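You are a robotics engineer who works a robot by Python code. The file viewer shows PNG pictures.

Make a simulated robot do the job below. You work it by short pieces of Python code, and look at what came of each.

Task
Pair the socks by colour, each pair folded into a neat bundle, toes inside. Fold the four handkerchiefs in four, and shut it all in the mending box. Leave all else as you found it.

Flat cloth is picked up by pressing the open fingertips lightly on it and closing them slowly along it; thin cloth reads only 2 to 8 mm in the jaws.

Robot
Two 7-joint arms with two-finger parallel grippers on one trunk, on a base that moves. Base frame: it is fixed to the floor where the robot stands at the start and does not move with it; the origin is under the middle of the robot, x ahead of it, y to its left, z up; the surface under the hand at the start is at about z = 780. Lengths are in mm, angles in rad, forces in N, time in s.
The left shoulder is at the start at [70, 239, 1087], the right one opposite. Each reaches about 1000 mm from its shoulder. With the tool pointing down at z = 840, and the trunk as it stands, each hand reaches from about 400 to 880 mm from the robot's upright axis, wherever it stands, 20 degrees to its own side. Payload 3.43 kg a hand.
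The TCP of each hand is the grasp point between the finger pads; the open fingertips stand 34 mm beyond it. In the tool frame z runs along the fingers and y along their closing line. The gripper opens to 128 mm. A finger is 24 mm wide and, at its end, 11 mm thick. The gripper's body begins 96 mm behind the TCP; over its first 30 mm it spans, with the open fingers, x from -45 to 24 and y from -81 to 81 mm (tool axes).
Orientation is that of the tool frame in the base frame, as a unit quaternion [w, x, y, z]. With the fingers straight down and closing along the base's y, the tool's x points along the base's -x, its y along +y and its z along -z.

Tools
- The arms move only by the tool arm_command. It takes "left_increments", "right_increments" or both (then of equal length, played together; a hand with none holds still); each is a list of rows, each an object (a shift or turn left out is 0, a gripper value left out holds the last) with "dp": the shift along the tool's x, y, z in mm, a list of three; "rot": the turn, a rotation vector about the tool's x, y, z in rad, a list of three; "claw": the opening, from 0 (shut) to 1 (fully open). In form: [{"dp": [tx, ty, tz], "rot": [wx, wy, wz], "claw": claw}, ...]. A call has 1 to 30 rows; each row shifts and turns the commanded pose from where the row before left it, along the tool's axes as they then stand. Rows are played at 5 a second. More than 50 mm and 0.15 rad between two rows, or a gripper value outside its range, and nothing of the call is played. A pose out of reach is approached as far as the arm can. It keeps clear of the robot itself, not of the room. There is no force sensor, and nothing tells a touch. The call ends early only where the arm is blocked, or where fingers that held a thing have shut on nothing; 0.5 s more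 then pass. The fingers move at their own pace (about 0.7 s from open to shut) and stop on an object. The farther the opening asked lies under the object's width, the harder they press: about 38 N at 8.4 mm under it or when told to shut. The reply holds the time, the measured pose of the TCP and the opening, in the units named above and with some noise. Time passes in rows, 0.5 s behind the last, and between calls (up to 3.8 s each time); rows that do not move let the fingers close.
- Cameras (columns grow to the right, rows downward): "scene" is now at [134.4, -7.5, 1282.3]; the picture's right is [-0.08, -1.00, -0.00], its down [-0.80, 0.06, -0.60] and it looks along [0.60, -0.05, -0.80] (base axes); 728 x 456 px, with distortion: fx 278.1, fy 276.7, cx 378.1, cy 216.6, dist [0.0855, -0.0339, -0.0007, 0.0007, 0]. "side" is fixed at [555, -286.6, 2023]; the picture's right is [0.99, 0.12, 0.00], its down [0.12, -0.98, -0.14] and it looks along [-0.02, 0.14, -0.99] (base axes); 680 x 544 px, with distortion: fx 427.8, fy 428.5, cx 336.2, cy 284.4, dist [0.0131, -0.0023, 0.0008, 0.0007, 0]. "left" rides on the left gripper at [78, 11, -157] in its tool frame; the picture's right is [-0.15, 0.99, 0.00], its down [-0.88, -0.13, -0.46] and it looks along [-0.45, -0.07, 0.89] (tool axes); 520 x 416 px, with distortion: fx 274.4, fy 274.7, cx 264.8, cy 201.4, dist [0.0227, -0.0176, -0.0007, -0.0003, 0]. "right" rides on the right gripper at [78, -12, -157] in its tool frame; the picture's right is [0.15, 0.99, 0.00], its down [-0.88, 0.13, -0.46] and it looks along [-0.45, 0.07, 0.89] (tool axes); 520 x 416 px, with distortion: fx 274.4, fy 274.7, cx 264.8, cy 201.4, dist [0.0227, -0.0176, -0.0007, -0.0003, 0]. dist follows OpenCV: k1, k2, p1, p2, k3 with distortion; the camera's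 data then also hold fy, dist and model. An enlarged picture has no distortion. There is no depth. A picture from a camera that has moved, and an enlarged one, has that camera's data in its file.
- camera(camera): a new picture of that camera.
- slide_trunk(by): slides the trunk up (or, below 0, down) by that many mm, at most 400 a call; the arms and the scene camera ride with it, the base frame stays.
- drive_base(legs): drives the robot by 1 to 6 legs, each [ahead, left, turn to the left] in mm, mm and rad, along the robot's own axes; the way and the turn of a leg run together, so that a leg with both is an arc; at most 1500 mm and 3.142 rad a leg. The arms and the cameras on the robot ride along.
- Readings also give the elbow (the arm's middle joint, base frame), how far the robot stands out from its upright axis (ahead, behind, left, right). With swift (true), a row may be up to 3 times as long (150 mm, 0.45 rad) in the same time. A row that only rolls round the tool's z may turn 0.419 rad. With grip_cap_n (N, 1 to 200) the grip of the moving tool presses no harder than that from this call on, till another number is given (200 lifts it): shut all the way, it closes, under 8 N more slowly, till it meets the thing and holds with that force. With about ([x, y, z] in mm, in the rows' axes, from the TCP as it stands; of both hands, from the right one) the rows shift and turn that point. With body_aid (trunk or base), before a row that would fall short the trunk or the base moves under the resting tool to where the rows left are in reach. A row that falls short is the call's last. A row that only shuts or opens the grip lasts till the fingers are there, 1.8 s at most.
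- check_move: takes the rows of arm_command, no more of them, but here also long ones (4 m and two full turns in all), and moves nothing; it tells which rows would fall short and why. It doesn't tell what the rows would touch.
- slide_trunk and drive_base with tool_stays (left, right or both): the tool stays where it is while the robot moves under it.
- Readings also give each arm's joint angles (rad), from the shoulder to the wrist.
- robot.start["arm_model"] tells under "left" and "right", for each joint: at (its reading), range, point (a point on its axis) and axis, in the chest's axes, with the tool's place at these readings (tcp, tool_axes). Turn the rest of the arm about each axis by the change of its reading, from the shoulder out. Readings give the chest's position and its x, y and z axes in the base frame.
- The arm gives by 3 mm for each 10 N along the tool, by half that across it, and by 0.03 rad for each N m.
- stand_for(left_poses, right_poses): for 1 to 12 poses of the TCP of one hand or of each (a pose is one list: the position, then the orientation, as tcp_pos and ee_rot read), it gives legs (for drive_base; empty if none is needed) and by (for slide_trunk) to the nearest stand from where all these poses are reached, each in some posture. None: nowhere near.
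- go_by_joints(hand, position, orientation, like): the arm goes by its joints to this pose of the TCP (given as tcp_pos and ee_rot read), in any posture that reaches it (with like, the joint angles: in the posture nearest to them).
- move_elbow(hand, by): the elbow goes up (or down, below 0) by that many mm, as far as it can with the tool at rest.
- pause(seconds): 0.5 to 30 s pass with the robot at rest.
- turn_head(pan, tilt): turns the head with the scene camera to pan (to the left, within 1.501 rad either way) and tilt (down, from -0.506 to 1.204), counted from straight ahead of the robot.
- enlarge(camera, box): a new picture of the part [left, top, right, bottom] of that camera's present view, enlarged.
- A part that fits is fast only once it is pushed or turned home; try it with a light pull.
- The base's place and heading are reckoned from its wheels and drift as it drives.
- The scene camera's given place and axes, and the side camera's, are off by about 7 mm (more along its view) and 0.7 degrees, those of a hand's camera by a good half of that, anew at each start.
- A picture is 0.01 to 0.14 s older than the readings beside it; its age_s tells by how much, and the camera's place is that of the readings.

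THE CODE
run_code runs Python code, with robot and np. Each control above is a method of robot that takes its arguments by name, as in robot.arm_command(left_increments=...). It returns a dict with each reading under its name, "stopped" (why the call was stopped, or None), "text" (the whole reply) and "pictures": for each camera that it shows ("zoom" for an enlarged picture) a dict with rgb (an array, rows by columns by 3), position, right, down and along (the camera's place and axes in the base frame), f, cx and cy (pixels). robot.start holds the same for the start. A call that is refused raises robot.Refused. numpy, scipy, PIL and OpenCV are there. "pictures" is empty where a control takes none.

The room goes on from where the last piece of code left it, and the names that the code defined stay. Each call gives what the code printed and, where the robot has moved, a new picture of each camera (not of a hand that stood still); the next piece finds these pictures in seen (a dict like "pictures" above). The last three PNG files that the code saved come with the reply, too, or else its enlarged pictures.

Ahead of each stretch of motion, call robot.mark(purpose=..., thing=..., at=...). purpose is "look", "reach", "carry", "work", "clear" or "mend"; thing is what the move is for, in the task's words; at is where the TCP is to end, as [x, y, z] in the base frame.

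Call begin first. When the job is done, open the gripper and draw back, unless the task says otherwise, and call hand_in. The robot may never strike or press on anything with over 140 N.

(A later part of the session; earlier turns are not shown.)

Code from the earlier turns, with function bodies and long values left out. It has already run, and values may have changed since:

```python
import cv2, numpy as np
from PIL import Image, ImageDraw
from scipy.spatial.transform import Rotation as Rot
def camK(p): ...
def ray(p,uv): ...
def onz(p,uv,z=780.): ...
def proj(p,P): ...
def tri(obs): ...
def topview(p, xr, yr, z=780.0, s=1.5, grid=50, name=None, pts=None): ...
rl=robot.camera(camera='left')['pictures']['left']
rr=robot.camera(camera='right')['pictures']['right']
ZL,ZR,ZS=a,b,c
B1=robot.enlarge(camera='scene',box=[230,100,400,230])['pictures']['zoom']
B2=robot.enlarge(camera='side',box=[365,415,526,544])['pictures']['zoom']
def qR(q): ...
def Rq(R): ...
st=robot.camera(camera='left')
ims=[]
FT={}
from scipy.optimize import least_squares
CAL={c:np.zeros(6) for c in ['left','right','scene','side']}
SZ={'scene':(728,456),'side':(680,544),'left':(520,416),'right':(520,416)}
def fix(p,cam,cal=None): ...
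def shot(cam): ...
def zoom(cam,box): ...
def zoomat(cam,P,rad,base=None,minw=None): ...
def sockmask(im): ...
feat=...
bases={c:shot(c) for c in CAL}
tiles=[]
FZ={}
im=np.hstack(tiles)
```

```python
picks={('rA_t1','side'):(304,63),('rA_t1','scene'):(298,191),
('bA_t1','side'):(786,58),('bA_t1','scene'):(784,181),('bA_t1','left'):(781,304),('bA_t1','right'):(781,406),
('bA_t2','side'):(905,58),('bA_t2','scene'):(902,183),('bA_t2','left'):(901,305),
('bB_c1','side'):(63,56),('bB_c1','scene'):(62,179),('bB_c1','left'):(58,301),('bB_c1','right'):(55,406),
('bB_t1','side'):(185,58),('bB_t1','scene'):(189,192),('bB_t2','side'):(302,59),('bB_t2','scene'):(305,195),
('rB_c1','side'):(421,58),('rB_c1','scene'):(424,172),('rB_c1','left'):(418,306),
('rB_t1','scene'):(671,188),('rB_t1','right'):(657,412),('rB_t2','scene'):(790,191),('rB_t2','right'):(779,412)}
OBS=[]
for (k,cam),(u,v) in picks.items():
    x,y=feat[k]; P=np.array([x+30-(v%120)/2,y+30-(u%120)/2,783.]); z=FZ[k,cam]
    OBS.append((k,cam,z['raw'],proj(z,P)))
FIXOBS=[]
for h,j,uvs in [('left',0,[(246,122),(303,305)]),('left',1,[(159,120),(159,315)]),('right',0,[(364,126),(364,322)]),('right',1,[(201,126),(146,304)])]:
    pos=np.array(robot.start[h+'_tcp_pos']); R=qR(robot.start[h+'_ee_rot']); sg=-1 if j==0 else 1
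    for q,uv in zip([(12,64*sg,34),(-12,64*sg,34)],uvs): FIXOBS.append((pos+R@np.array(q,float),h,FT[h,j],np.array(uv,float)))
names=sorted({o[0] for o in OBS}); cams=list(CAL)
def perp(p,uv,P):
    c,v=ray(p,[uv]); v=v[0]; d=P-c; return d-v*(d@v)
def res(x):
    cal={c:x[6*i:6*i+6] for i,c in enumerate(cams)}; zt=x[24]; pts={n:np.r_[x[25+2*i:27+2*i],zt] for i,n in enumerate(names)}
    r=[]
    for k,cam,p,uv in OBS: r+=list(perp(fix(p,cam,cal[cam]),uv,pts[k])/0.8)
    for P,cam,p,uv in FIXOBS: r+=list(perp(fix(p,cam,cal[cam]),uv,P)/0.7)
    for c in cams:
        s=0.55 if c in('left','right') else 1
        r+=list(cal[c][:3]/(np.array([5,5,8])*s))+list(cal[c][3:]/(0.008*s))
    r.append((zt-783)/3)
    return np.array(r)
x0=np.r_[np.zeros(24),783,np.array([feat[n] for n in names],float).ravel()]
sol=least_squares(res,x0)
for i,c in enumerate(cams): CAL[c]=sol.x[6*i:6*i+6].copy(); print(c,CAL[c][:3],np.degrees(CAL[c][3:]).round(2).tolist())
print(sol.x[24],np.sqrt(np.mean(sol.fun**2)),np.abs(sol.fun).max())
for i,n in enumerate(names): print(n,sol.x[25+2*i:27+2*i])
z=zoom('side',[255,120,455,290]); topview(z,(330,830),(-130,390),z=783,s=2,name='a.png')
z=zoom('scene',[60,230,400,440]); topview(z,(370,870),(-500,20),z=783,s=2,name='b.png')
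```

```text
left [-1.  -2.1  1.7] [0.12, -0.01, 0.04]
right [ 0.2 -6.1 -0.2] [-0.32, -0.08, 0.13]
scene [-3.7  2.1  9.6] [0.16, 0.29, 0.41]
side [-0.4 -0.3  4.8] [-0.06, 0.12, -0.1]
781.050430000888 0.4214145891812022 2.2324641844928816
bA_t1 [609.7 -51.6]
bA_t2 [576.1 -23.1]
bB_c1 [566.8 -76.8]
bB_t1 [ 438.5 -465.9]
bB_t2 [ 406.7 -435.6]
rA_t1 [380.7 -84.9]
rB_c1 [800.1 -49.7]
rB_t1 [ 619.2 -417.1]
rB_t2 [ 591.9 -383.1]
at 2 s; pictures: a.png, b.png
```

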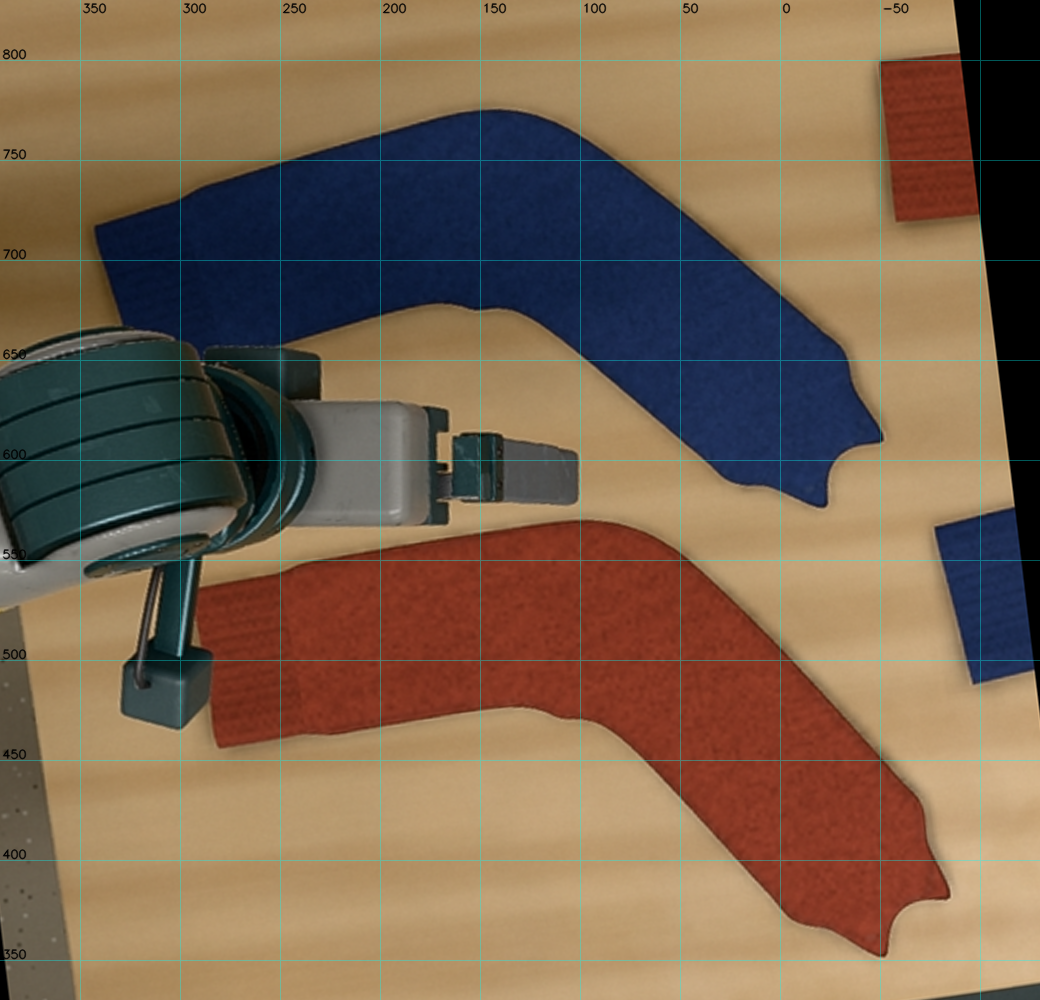

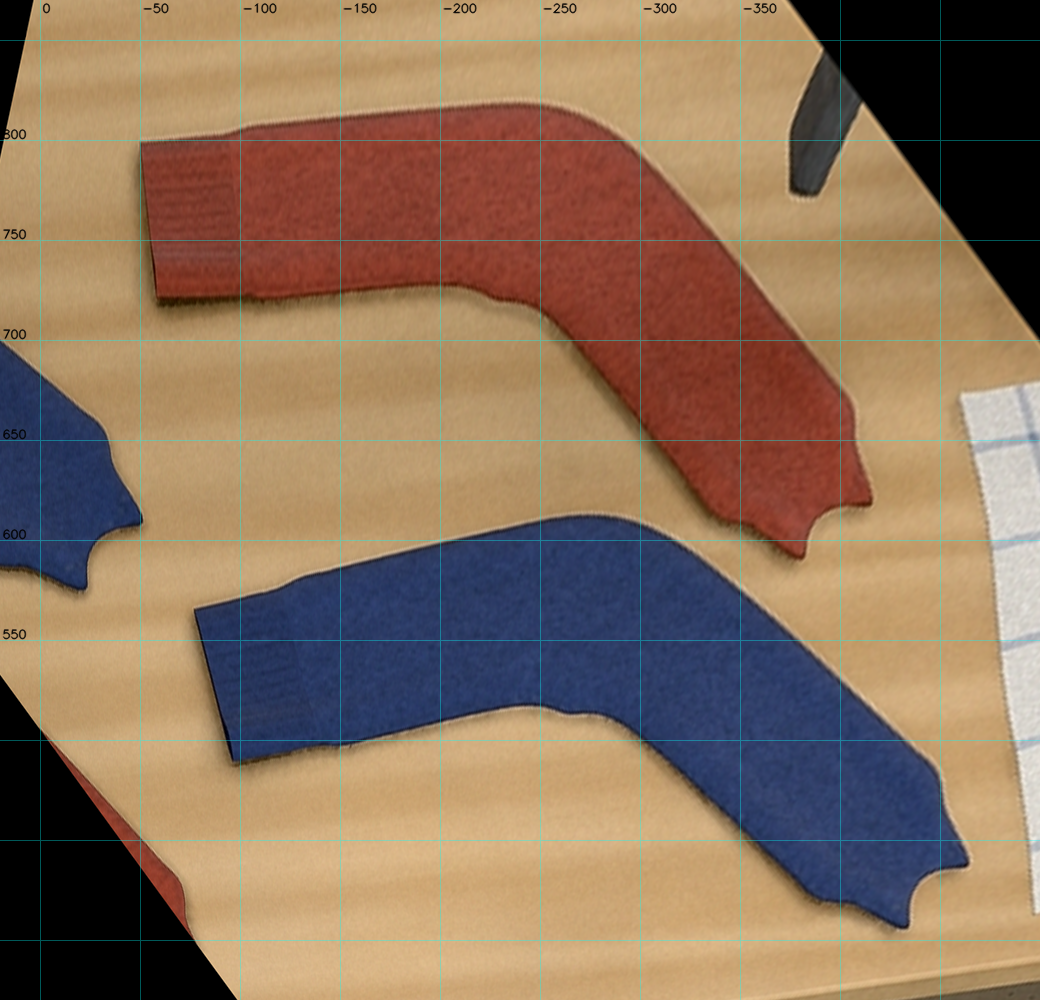

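```python
sd=shot('side')
print('left wall foot',onz(sd,[(250,118),(430,113)],0))
print('table corners',onz(sd,[(270,131),(490,126),(271,540),(523,540)],779))
R0=np.diag([-1.,1,-1]); TIP=34.
def ori(yaw,lean=0,leandir=0):
    # yaw in deg; lean: the fingers point 'lean' deg away from straight down, toward heading leandir (deg)
    d=np.radians(leandir); ax=np.array([np.sin(d),-np.cos(d),0])
    return Rot.from_rotvec(ax*np.radians(lean)).as_matrix()@Rot.from_euler('z',yaw,degrees=True).as_matrix()@R0
LAST=dict(robot.start); CMD={}
def sync(r=None,hands=('left','right')):
    r=r or LAST
    for h in hands:
        R=qR(r[h+'_ee_rot']); w=CMD[h][2] if h in CMD else r[h+'_grip_width']
        CMD[h]=(np.array(r[h+'_tcp_pos'])+TIP*R[:,2],R,w)
def tipnow(h,r=None):
    r=r or LAST; R=qR(r[h+'_ee_rot']); return np.array(r[h+'_tcp_pos'])+TIP*R[:,2]
sync()
def rows(h,seq,start=None):
    t,R,w=start or CMD[h]; p=t-TIP*R[:,2]; out=[]
    for t2,R2,w2 in seq:
        p2=np.array(t2,float)-TIP*R2[:,2]
        row={'dp':[float(v) for v in R.T@(p2-p)],'rot':[float(v) for v in Rot.from_matrix(R.T@R2).as_rotvec()]}
        if w2 is not None and (w is None or abs(w2-w)>1e-6): row['claw']=float(np.clip(w2/128,0,1)); w=w2
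        out.append(row); p,R=p2,R2
    return out
def slerp(Ra,Rb,s): return Ra@Rot.from_rotvec(Rot.from_matrix(Ra.T@Rb).as_rotvec()*s).as_matrix()
def spline(keys,smooth=True):
    # keys: list of (tip,R,w); returns f(s), s in 0..len-1, and chord weights
    from scipy.interpolate import PchipInterpolator
    P=np.array([k[0] for k in keys],float)
    return P
from scipy.interpolate import PchipInterpolator
def plan(keys,v=42.,wv=0.13,ease=True,n=None):
    """keys: {hand:[(tip,R,w),...]} of equal length, from the commanded pose on; smooth through the keys"""
    K={h:[CMD[h]]+list(k) for h,k in keys.items()}
    for h in K:
        for i in range(1,len(K[h])):
            t,R,w=K[h][i]; K[h][i]=(np.array(t,float),K[h][i-1][1] if R is None else R,K[h][i-1][2] if w is None else w)
    m=len(next(iter(K.values())))
    def cost(a,b):
        rv=Rot.from_matrix(a[1].T@b[1]).as_rotvec()
        return max(np.linalg.norm((a[0]-TIP*a[1][:,2])-(b[0]-TIP*b[1][:,2]))/v,np.linalg.norm(a[0]-b[0])/v,np.linalg.norm(rv)/wv,1e-3)
    T=np.r_[0,np.cumsum([max(cost(K[h][i],K[h][i+1]) for h in K) for i in range(m-1)])]
    F={h:PchipInterpolator(T,np.array([k[0] for k in K[h]])) for h in K}
    def at(h,s):
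        i=min(np.searchsorted(T,s,side='right')-1,m-2); f=(s-T[i])/(T[i+1]-T[i]); a,b=K[h][i],K[h][i+1]
        return (F[h](s),slerp(a[1],b[1],f),a[2]+(b[2]-a[2])*f)
    ss=np.linspace(0,T[-1],400); A={h:[at(h,s) for s in ss] for h in K}
    C=np.r_[0,np.cumsum([max(cost(A[h][i],A[h][i+1]) for h in K) for i in range(399)])]
    N=n or max(1,int(np.ceil(C[-1]+(1.5 if ease and C[-1]>1.5 else 0))))
    wt=np.ones(N)
    if ease and N>=4: wt[0]=0.5; wt[-1]=0.35; wt[-2]=0.8
    u=np.cumsum(wt)/wt.sum()*C[-1]
    return {h:[at(h,min(np.interp(c,C,ss),T[-1])) for c in u] for h in K}
def report(r):
    s='t=%.1f'%r['clock']
    for h in('left','right'):
        t=tipnow(h,r); e=np.degrees(np.linalg.norm(Rot.from_matrix(CMD[h][1].T@qR(r[h+'_ee_rot'])).as_rotvec()))
        s+=' | %s tip %s err %s %.1fdeg w=%.1f'%(h[0],t,t-CMD[h][0],e,r[h+'_grip_width'])
    print(s, '' if not r['stopped'] else 'STOPPED '+str(r['stopped']))
class Stop(Exception): pass
def play(seqs,quiet=False,**kw):
    global LAST
    n=max(len(s) for s in seqs.values())
    seqs={h:list(s)+[s[-1]]*(n-len(s)) for h,s in seqs.items()}
    for i in range(0,n,30):
        args={h+'_increments':rows(h,s[i:i+30]) for h,s in seqs.items()}
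        r=robot.arm_command(**args,**kw); LAST=r
        for h,s in seqs.items():
            e=s[i:i+30][-1]; CMD[h]=(np.array(e[0],float),e[1],CMD[h][2] if e[2] is None else e[2])
        extra=[l for l in r['text'].split('\n') if not any(l.startswith(k) for k in('clock','left_','right_','trunk travel','robot x','stands','chest','head'))]
        if extra: print('  >>',' '.join(extra)[:600])
        if r['stopped']:
            report(r); sync(r); raise Stop(r['stopped'])
    if not quiet: report(r)
    return r
def go(left=None,right=None,v=42.,wv=0.13,ease=True,n=None,quiet=False,**kw):
    keys={h:k for h,k in(('left',left),('right',right)) if k is not None}
    return play(plan(keys,v,wv,ease,n),quiet,**kw)
def chk(left=None,right=None):
    a={h+'_increments':[{k:v for k,v in row.items()} for row in rows(h,[(np.array(t,float),R,None) for t,R,w in k])] for h,k in(('left',left),('right',right)) if k is not None}
    print(robot.check_move(**a)['text'])
def tcp(t,R): return [float(round(v,1)) for v in np.array(t,float)-TIP*R[:,2]]
def U(a): return np.array([np.cos(np.radians(a)),np.sin(np.radians(a))])
def P3(xy,z): return np.array([xy[0],xy[1],z],float)
# grasp sites: cuff 30 mm in, toe 42 mm in
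socks={'bA':((679,331),16.2,(593,-37.3),-40),'bB':((528.4,-86.4),14,(422.6,-450.8),-43),
       'rA':((495.5,287),9,(366.4,-68.5),-47),'rB':((760,-54),5.5,(605.6,-400),-51)}
def sites(k,ci=30,ti=42):
    c,yc,t,yt=socks[k]; return np.array(c)-ci*U(90+yc),yc,np.array(t)+ti*U(90+yt),yt
for a,b in(('bA','bB'),('rA','rB')):
    c,yc,t,yt=sites(a); c2,yc2,t2,yt2=sites(b); print(c,t,c2,t2)
    chk(left=[(P3(c,780),ori(yc),0),(P3(c,900),ori(yc),0),(P3(c2,900),ori(yc2),0),(P3(c2,780),ori(yc2),0)],
        right=[(P3(t,780),ori(yt),0),(P3(t,900),ori(yt),0),(P3(t2,900),ori(yt2),0),(P3(t2,780),ori(yt2),0)])
```

```text
left wall foot [[-20.2 796.4  -0. ]
 [879.  930.7   0. ]]
table corners [[ 269.2  343.8  779. ]
 [ 940.8  439.9  779. ]
 [ 439.  -813.2  779. ]
 [1107.5 -729.8  779. ]]
[687.4 302.2] [620.   -5.1] [ 535.7 -115.5] [ 451.2 -420.1]
every row is in reach
[500.2 257.4] [397.1 -39.9] [762.9 -83.9] [ 638.2 -373.6]
every row is in reach
at 2 s; pictures: scene, side
```

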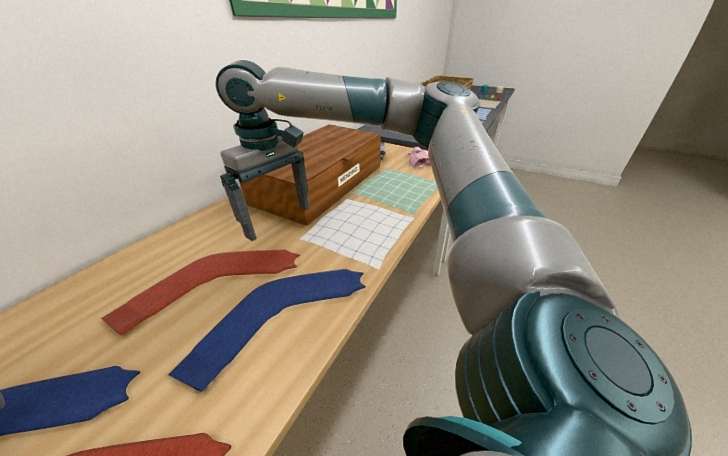

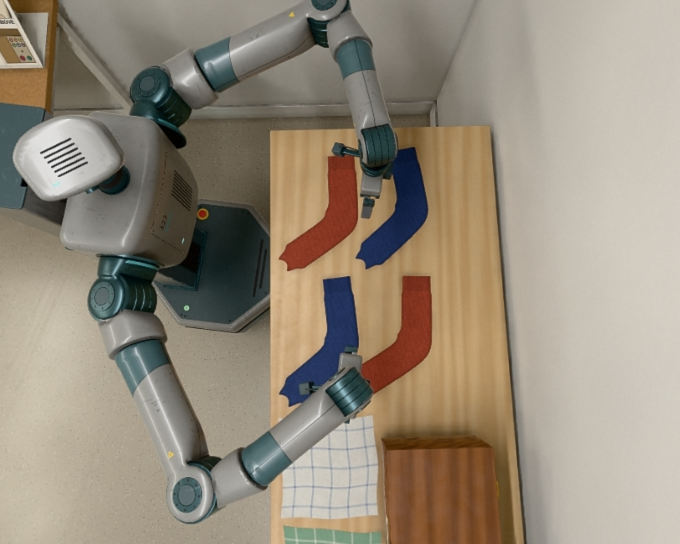

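```python
c,yc,t,yt=sites('bA')
robot.mark(purpose="reach", thing="the far blue sock", at=tcp(P3(c,780),ori(yc)))
LAST=robot.turn_head(pan=0.0, tilt=0.85); 
r=go(left=[(P3(c,830),ori(yc),40),(P3(c,789),None,None)],right=[(P3(t+[-3,-20],850),ori(yt),40),(P3(t,789),None,None)])
print(r['text'])
```

```text
>> left joints allow a turn about the tool's z of: [0.873, -5.061] right joints allow a turn about the tool's z of: [4.189, -1.745]
t=7.0 | l tip [686.2 302.7 790. ] err [-1.2  0.5  1. ] 0.3deg w=40.0 | r tip [619.5  -4.4 789.9] err [-0.5  0.7  0.9] 0.2deg w=40.0 
clock: 7.0
left_tcp_pos: [686.2, 302.8, 824.0]
left_ee_rot: [-0.001, -0.142, 0.99, -0.002]
left_grip_width: 40.0
left_joint angles: [1.571, 0.737, -1.637, 1.466, -1.564, 1.497, -2.128]
left_elbow: [409.0, 503.0, 1086.0]
right_tcp_pos: [619.4, -4.4, 823.9]
right_ee_rot: [0.002, 0.342, 0.94, 0.0]
right_grip_width: 40.0
right_joint angles: [1.653, 0.253, -1.763, 1.564, -1.496, 1.4, -1.148]
right_elbow: [492.0, -316.0, 1117.0]
left joints allow a turn about the tool's z of: [0.873, -5.061]
right joints allow a turn about the tool's z of: [4.189, -1.745]
trunk travel left (down, up): [-567.0, 373.0]
robot x, y, heading: [-1.6, 2.1, -0.004]
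stands out: [740.0, 300.0, 580.0, 390.0]
chest position: [5.2, 1.1, 1088.4]
chest axes: [[1.0, 0.0, -0.0048], [0.0, 1.0, -0.001], [0.0048, 0.001, 1.0]]
head pan, tilt: [0.002, 0.848]
at 7 s; pictures: scene, right, left, side
```

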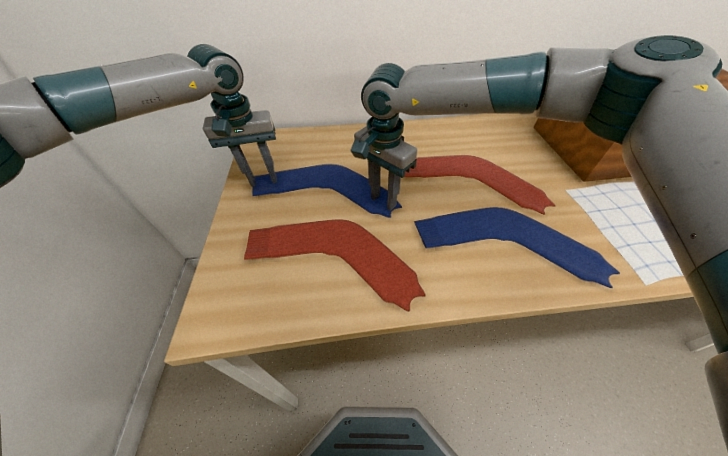

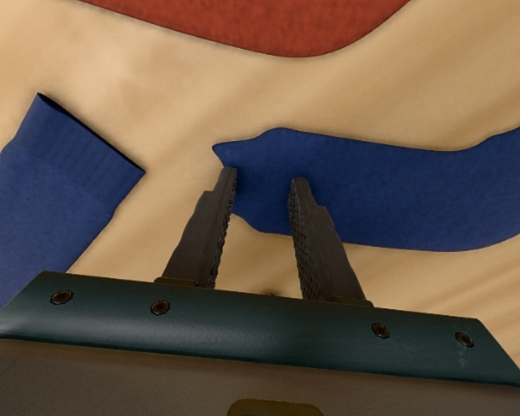

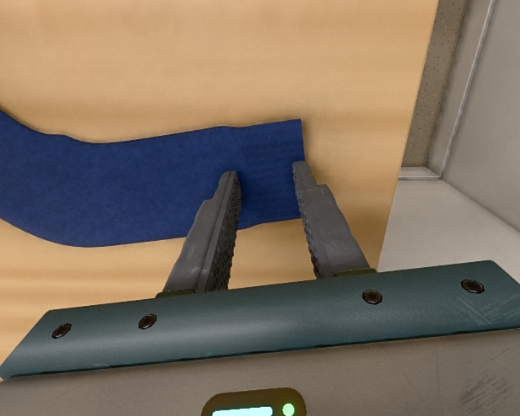

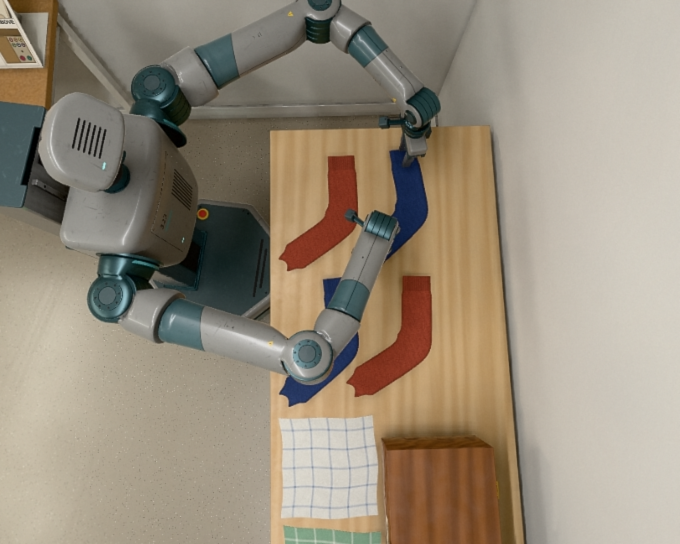

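```python
import re
def play(seqs,quiet=False,**kw):
    global LAST
    n=max(len(s) for s in seqs.values())
    seqs={h:list(s)+[s[-1]]*(n-len(s)) for h,s in seqs.items()}
    for i in range(0,n,30):
        args={h+'_increments':rows(h,s[i:i+30]) for h,s in seqs.items()}
        r=robot.arm_command(**args,**kw); LAST=r
        for h,s in seqs.items():
            e=s[i:i+30][-1]; CMD[h]=(np.array(e[0],float),e[1],CMD[h][2] if e[2] is None else e[2])
        extra=[l for l in r['text'].split('\n') if not any(l.startswith(k) for k in('clock','left_','right_','trunk travel','robot x','stands','chest','head','left joints allow','right joints allow'))]
        if extra: print('  >>',' '.join(extra)[:600])
        if r['stopped']:
            report(r); sync(r); raise Stop(r['stopped'])
    if not quiet: report(r)
    return r
for z in (783,780.5,778):
    r=go(left=[(P3(c,z),None,None)],right=[(P3(t,z),None,None)])
    if min(tipnow(h)[2]-z for h in('left','right'))>2.2: break
```

```text
t=7.8 | l tip [686.1 302.6 784.7] err [-1.3  0.4  1.7] 0.3deg w=40.0 | r tip [619.6  -4.7 784. ] err [-0.4  0.4  1. ] 0.2deg w=40.0 
t=8.4 | l tip [686.1 302.4 782.9] err [-1.3  0.2  2.4] 0.3deg w=40.0 | r tip [619.6  -4.1 783. ] err [-0.4  1.   2.5] 0.2deg w=40.0
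at 8 s; pictures: scene, right, left, side
```

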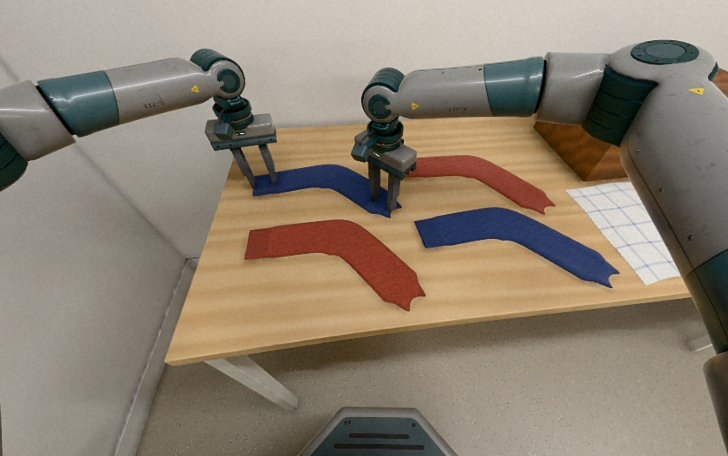

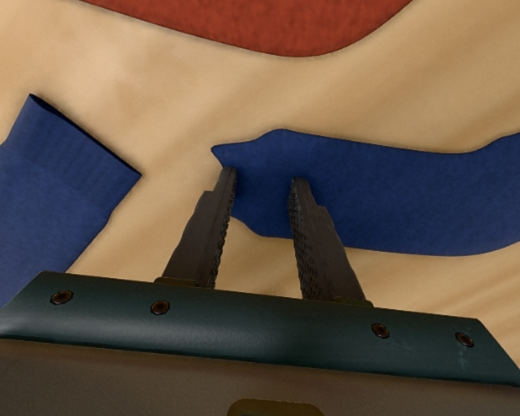

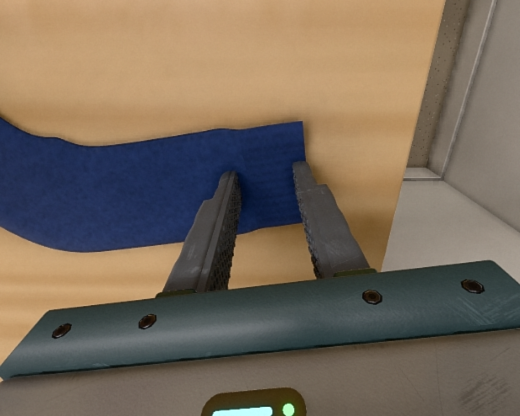

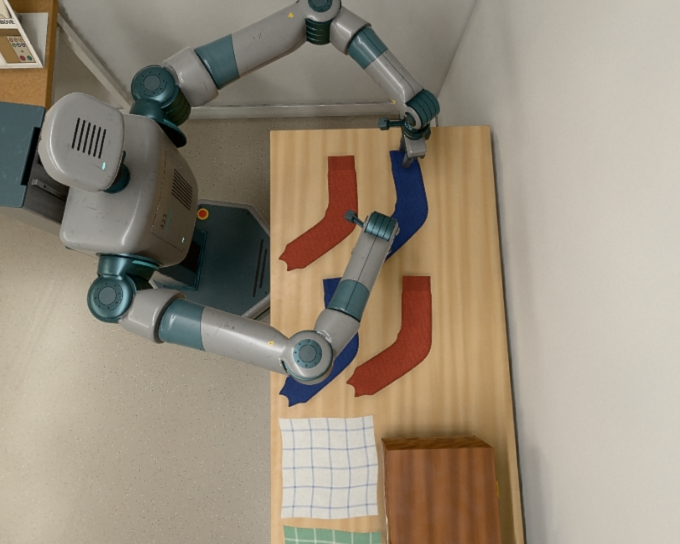

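```python
def claw(hands,w1,step=5.,dz=0,hold=0,**kw):
    seqs={}
    n=max(1,int(np.ceil(max(abs(CMD[h][2]-w1) for h in hands)/step)))
    for h in hands:
        t,R,w=CMD[h]; seqs[h]=[(t+[0,0,dz*(i+1)/n],R,w+(w1-w)*(i+1)/n) for i in range(n)]; seqs[h]+= [seqs[h][-1]]*hold
    return play(seqs,**kw)
claw(('left','right'),0,5.)
def hz(h,box=(150,90,390,282)): return zoom(h,box)
a=hz('left'); b=hz('right'); z=zoom('scene',[220,130,420,255])
```

```text
t=12.0 | l tip [686.  301.9 782.6] err [-1.3 -0.3  2.1] 0.3deg w=3.2 | r tip [618.9  -3.7 783.1] err [-1.1  1.5  2.6] 0.2deg w=3.2
at 12 s; pictures: scene, right, left, side, 078_zoom.png, 079_zoom.png, 080_zoom.png
```

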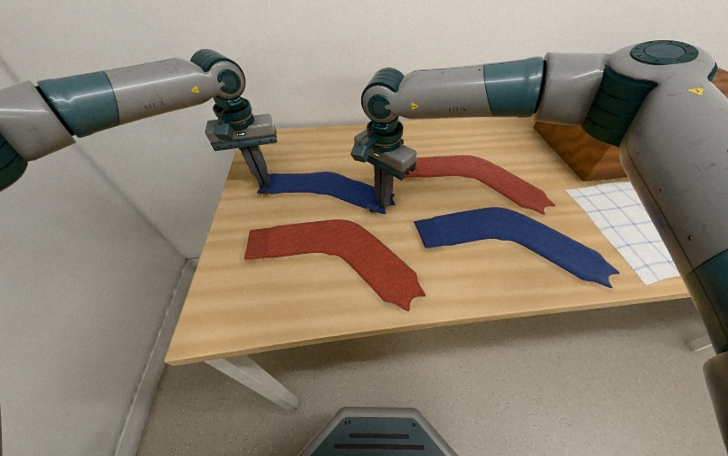

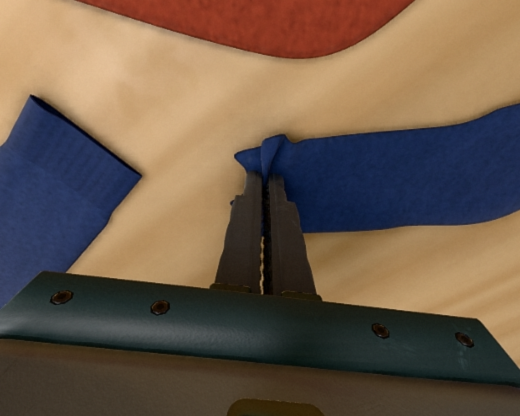

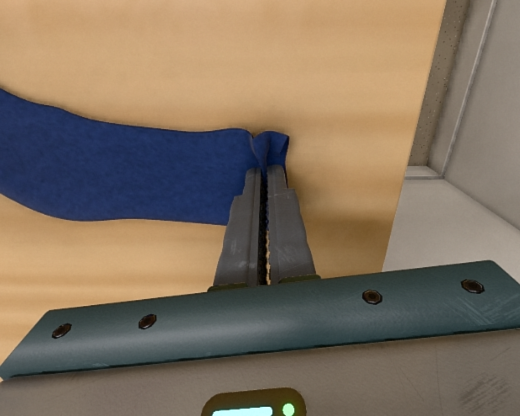

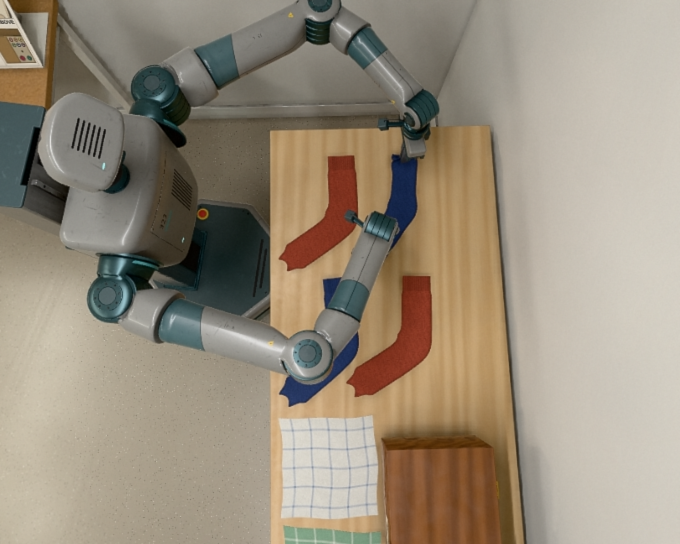

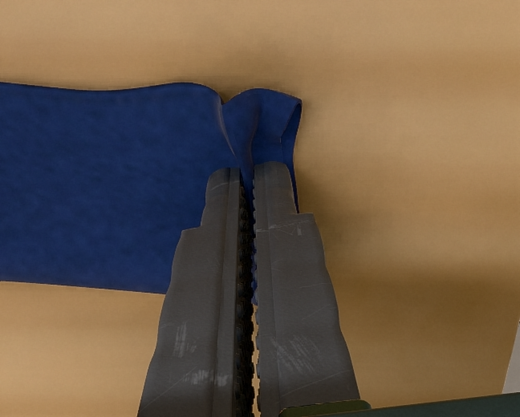

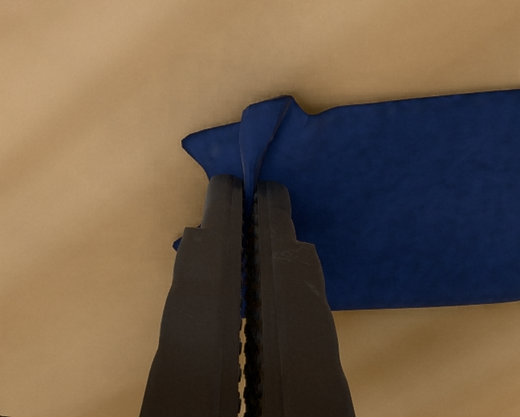

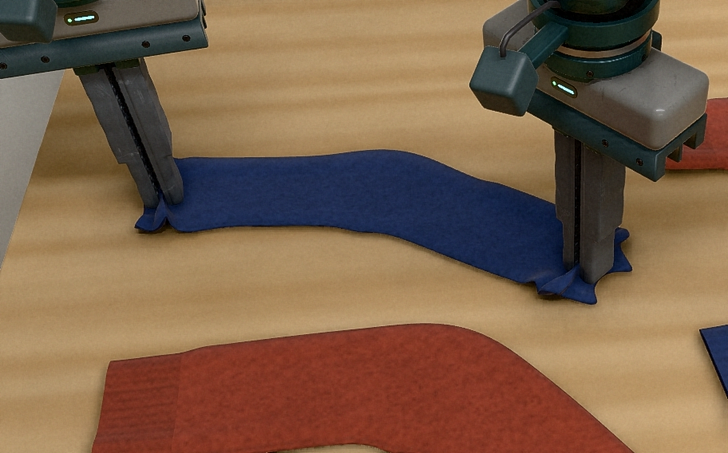

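```python
c,yc,t,yt=sites('bA',48.4,60.4); c2,yc2,t2,yt2=sites('bB',48.4,60.4)
robot.mark(purpose="carry", thing="the blue sock onto its mate", at=tcp(P3(c2,790),ori(yc2)))
off=np.array([45,12.])
r=go(left=[(P3(c,800),None,None),(P3(c,860),None,None),(P3((c+c2)/2+off/2,885),ori((yc+yc2)/2),None),(P3(c2+off,880),ori(yc2),None)],
     right=[(P3(t,800),None,None),(P3(t,860),None,None),(P3((t+t2)/2+off/2,885),ori((yt+yt2)/2),None),(P3(t2+off,880),ori(yt2),None)],v=36)
z=zoom('scene',[370,100,690,300])
```

```text
t=16.5 | l tip [ 584.4 -120.9  881.2] err [-0.8  0.4  1.2] 0.4deg w=3.2 | r tip [ 508.  -393.8  881.5] err [-0.8  0.8  1.5] 0.3deg w=3.2
at 17 s; pictures: scene, right, left, side, 083_zoom.png
```

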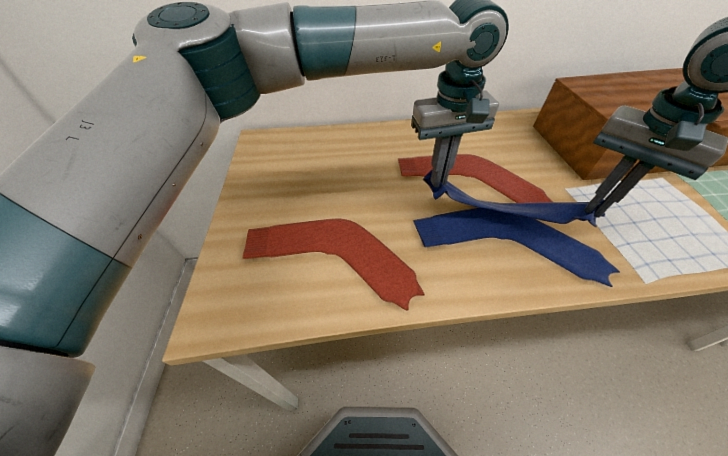

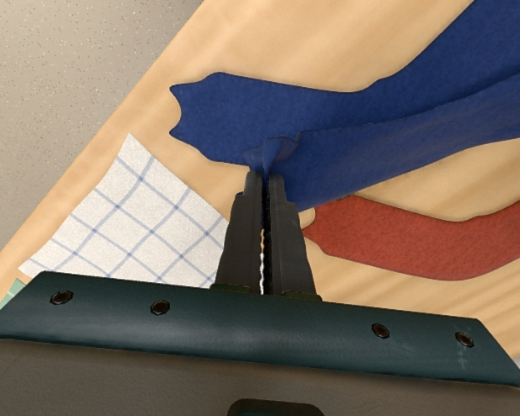

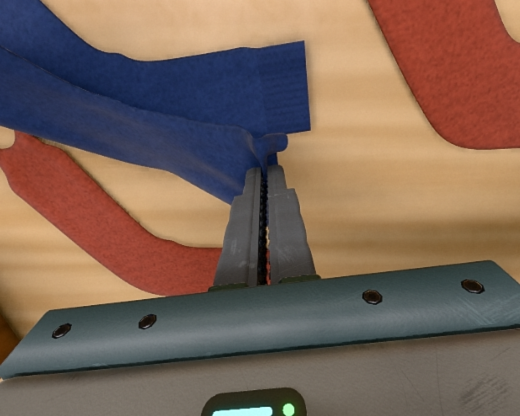

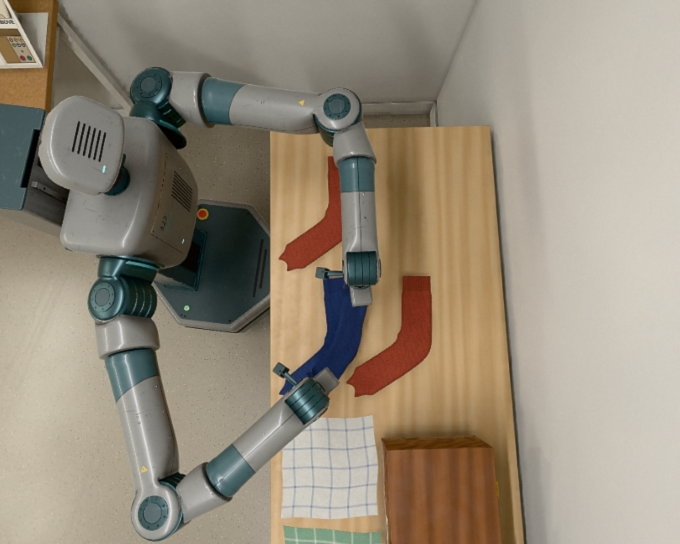

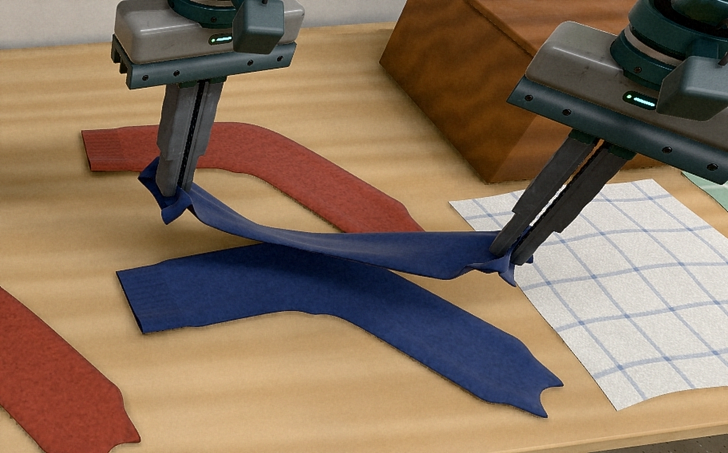

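```python
r=go(left=[(P3(c2+off*0.9,845),None,None),(P3(c2+off*0.45,812),None,None),(P3(c2,788),None,None)],
     right=[(P3(t2+off*0.9,845),None,None),(P3(t2+off*0.45,812),None,None),(P3(t2,788),None,None)],v=22)
z=zoom('scene',[380,150,660,325]); topview(z,(370,720),(-500,-30),z=786,s=2,name='a.png')
```

```text
t=18.4 | l tip [ 540.  -133.1  789. ] err [-0.1  0.3  1. ] 0.2deg w=3.2 | r tip [ 463.4 -406.1  789.4] err [-0.4  0.5  1.4] 0.3deg w=3.1
at 18 s; pictures: scene, right, left, side, a.png
```

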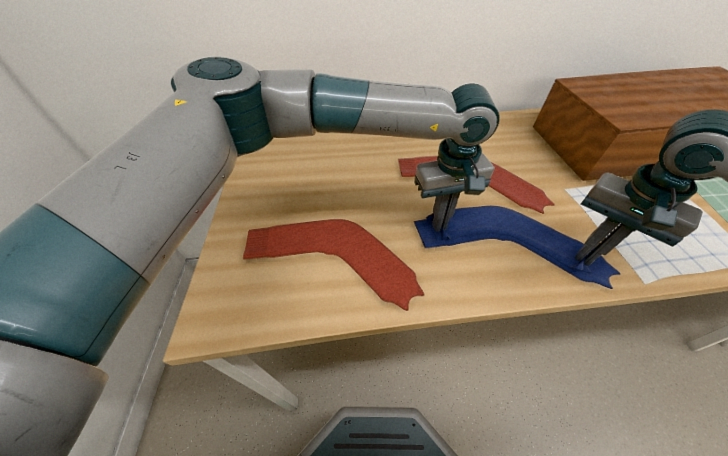

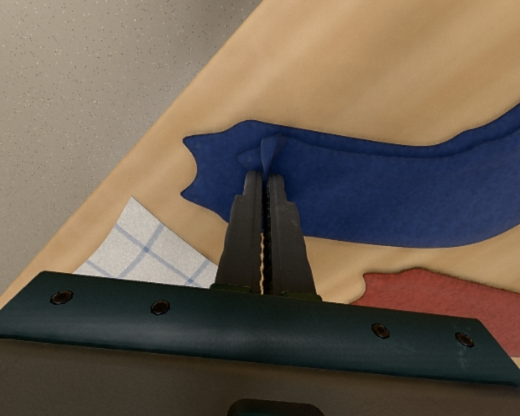

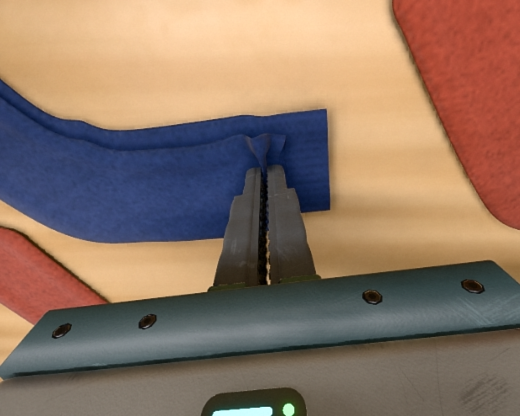

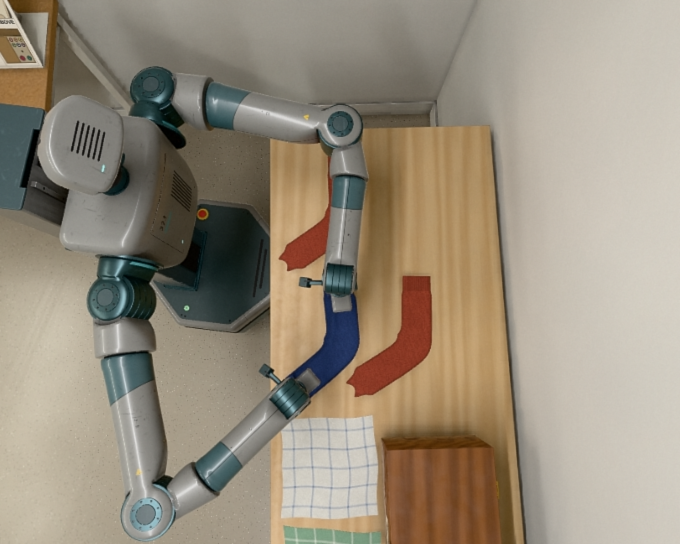

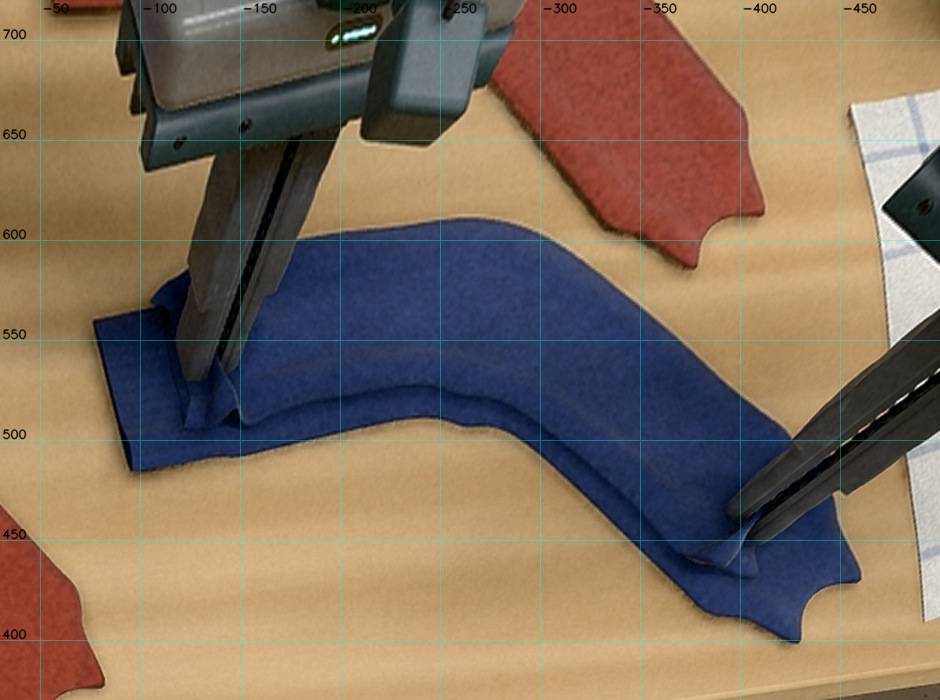

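```python
sh=np.array([-7.,-2])
def spread(h,p0,d,z,w1=40,n=5):
    R=CMD[h][1]; w0=3.
    return [(P3(p0+d*((w1-w0)*(i+1)/n)/2,z),R,w0+(w1-w0)*(i+1)/n) for i in range(n)]
sl=[(P3(c2+sh*.5,787.5),CMD['left'][1],0),(P3(c2+sh,786),CMD['left'][1],0)]+spread('left',c2+sh,U(90+yc2),785.5)
sr=[(P3(t2+sh*.5,787.5),CMD['right'][1],0),(P3(t2+sh,786),CMD['right'][1],0)]+spread('right',t2+sh,-U(90+yt2),785.5)
r=play({'left':sl,'right':sr})
z=zoom('scene',[380,150,660,325]); topview(z,(370,720),(-500,-30),z=786,s=2,name='a.png')
```

```text
t=20.5 | l tip [ 528.1 -116.8  786.5] err [-0.6  0.7  1. ] 0.2deg w=40.3 | r tip [ 443.7 -421.3  786.6] err [-0.5  0.8  1.1] 0.4deg w=39.8
at 21 s; pictures: scene, right, left, side, a.png
```

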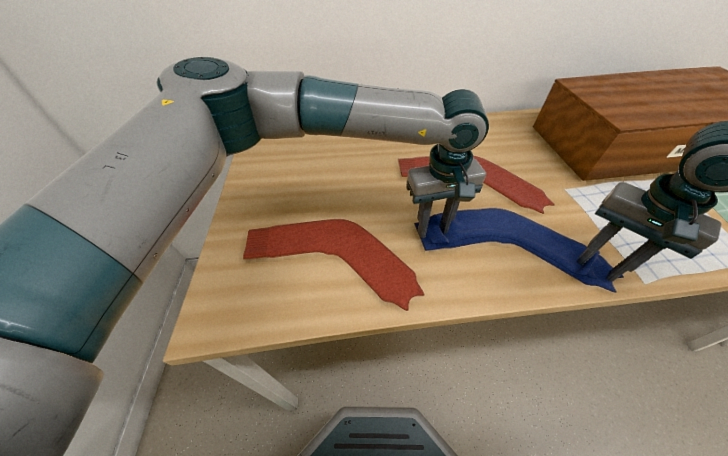

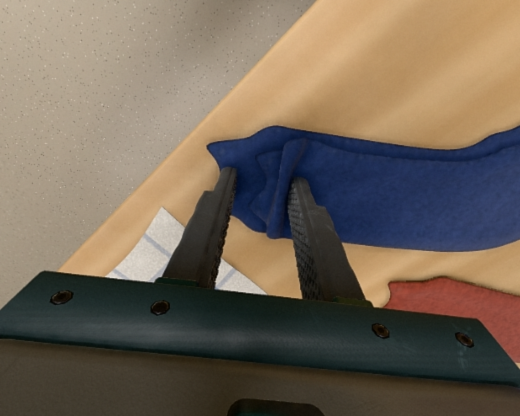

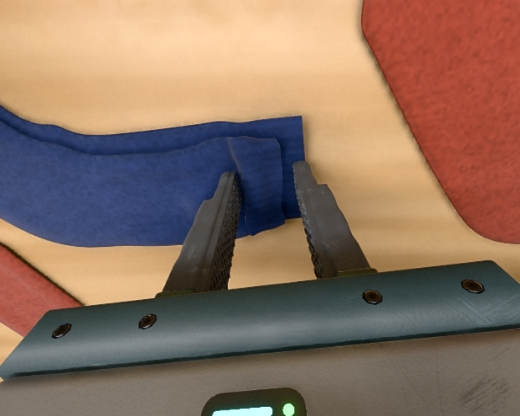

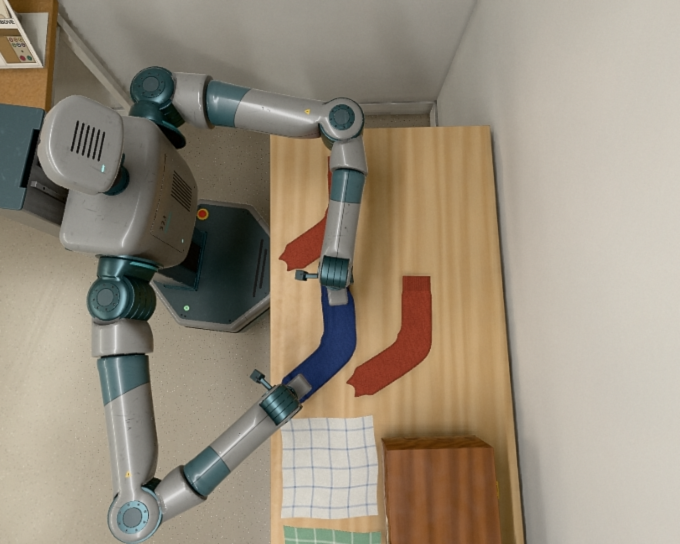

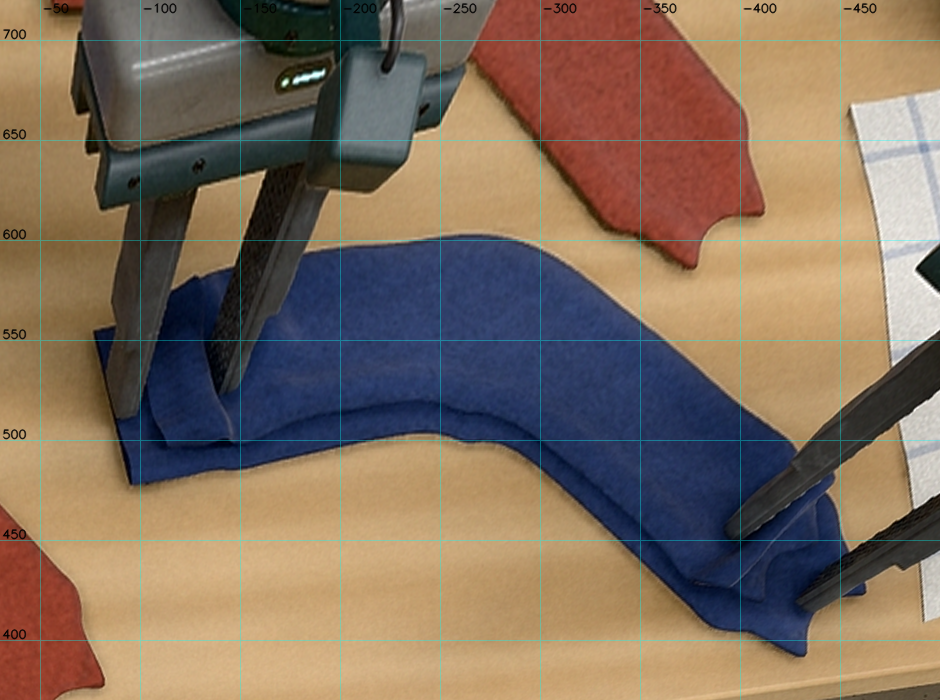

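```python
a=hz('left',(180,90,360,234)); b=hz('right',(180,110,360,254)); z=zoom('scene',[540,225,660,300])
```

```text
at 21 s; pictures: 091_zoom.png, 092_zoom.png, 093_zoom.png
```

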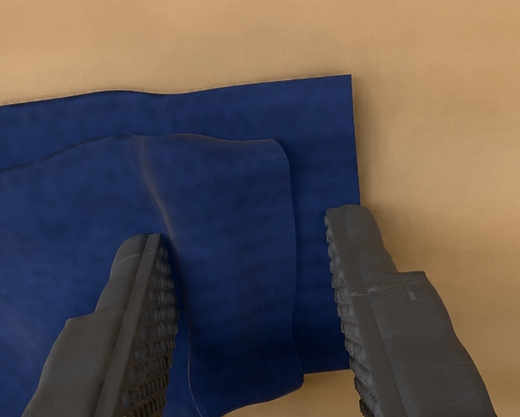

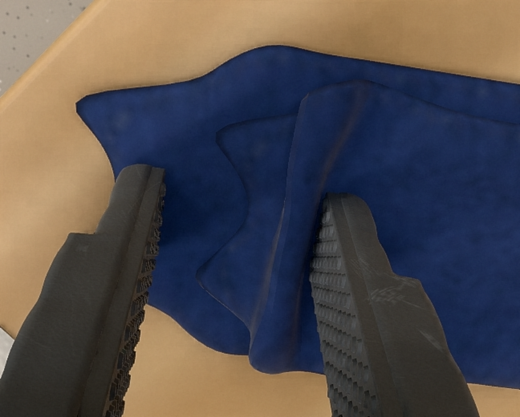

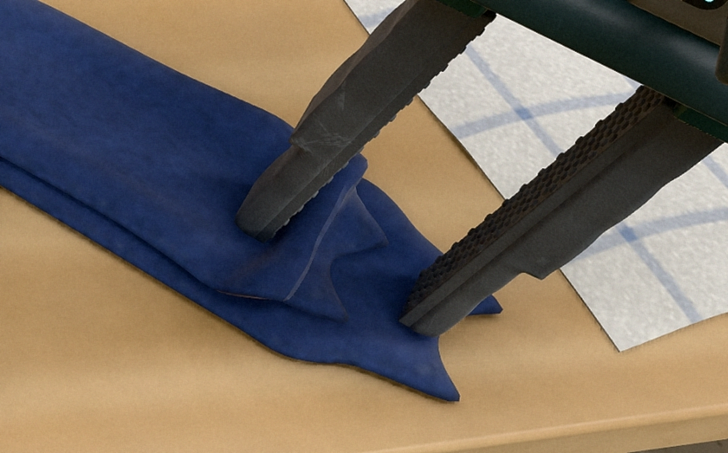

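```python
def pinch_seq(h,inner,dout,z,R,w0,n=None,tail=1):
    # the inner finger's face stays at 'inner'; dout points to the outer finger
    n=n or int(np.ceil((w0-5)/6)); s=[]
    for i in range(n):
        w=w0+(5-w0)*(i+1)/n; s.append((P3(np.array(inner)+np.array(dout)*w/2,z),R,w))
    s.append((s[-1][0],R,0))
    return s
cr,ycr,tr,ytr=sites('rA',17,30)
dout=-U(90+yt2); inner=CMD['right'][0][:2]-20*dout
robot.mark(purpose="reach", thing="the toes of the blue pair", at=tcp(P3(inner,783),ori(yt2)))
Rr=ori(yt2,3,90+yt2)
sl=plan({'left':[(CMD['left'][0]+[0,5,45],None,None),(P3(cr+[10,-80],850),None,None),(P3(cr,830),ori(ycr),34)]})['left']
sr=[(P3(inner+20*dout,783.5),Rr,40),(P3(inner+20*dout,782.5),Rr,40),(P3(inner+20*dout,782.5),Rr,40)]+pinch_seq('right',inner,dout,782.5,Rr,40)
r=play({'left':sl,'right':sr})
b=hz('right',(180,110,360,254)); z=zoom('scene',[380,150,660,325]); topview(z,(370,720),(-500,-30),z=786,s=2,name='a.png'); Image.fromarray(b['rgb']).save('b.png')
```

```text
t=24.2 | l tip [497.1 271.4 830.9] err [-1.1  1.2  0.9] 0.4deg w=34.3 | r tip [ 455.1 -407.8  784.4] err [-1.   1.5  1.9] 0.3deg w=6.9
at 24 s; pictures: scene, right, left, side, a.png, b.png
```

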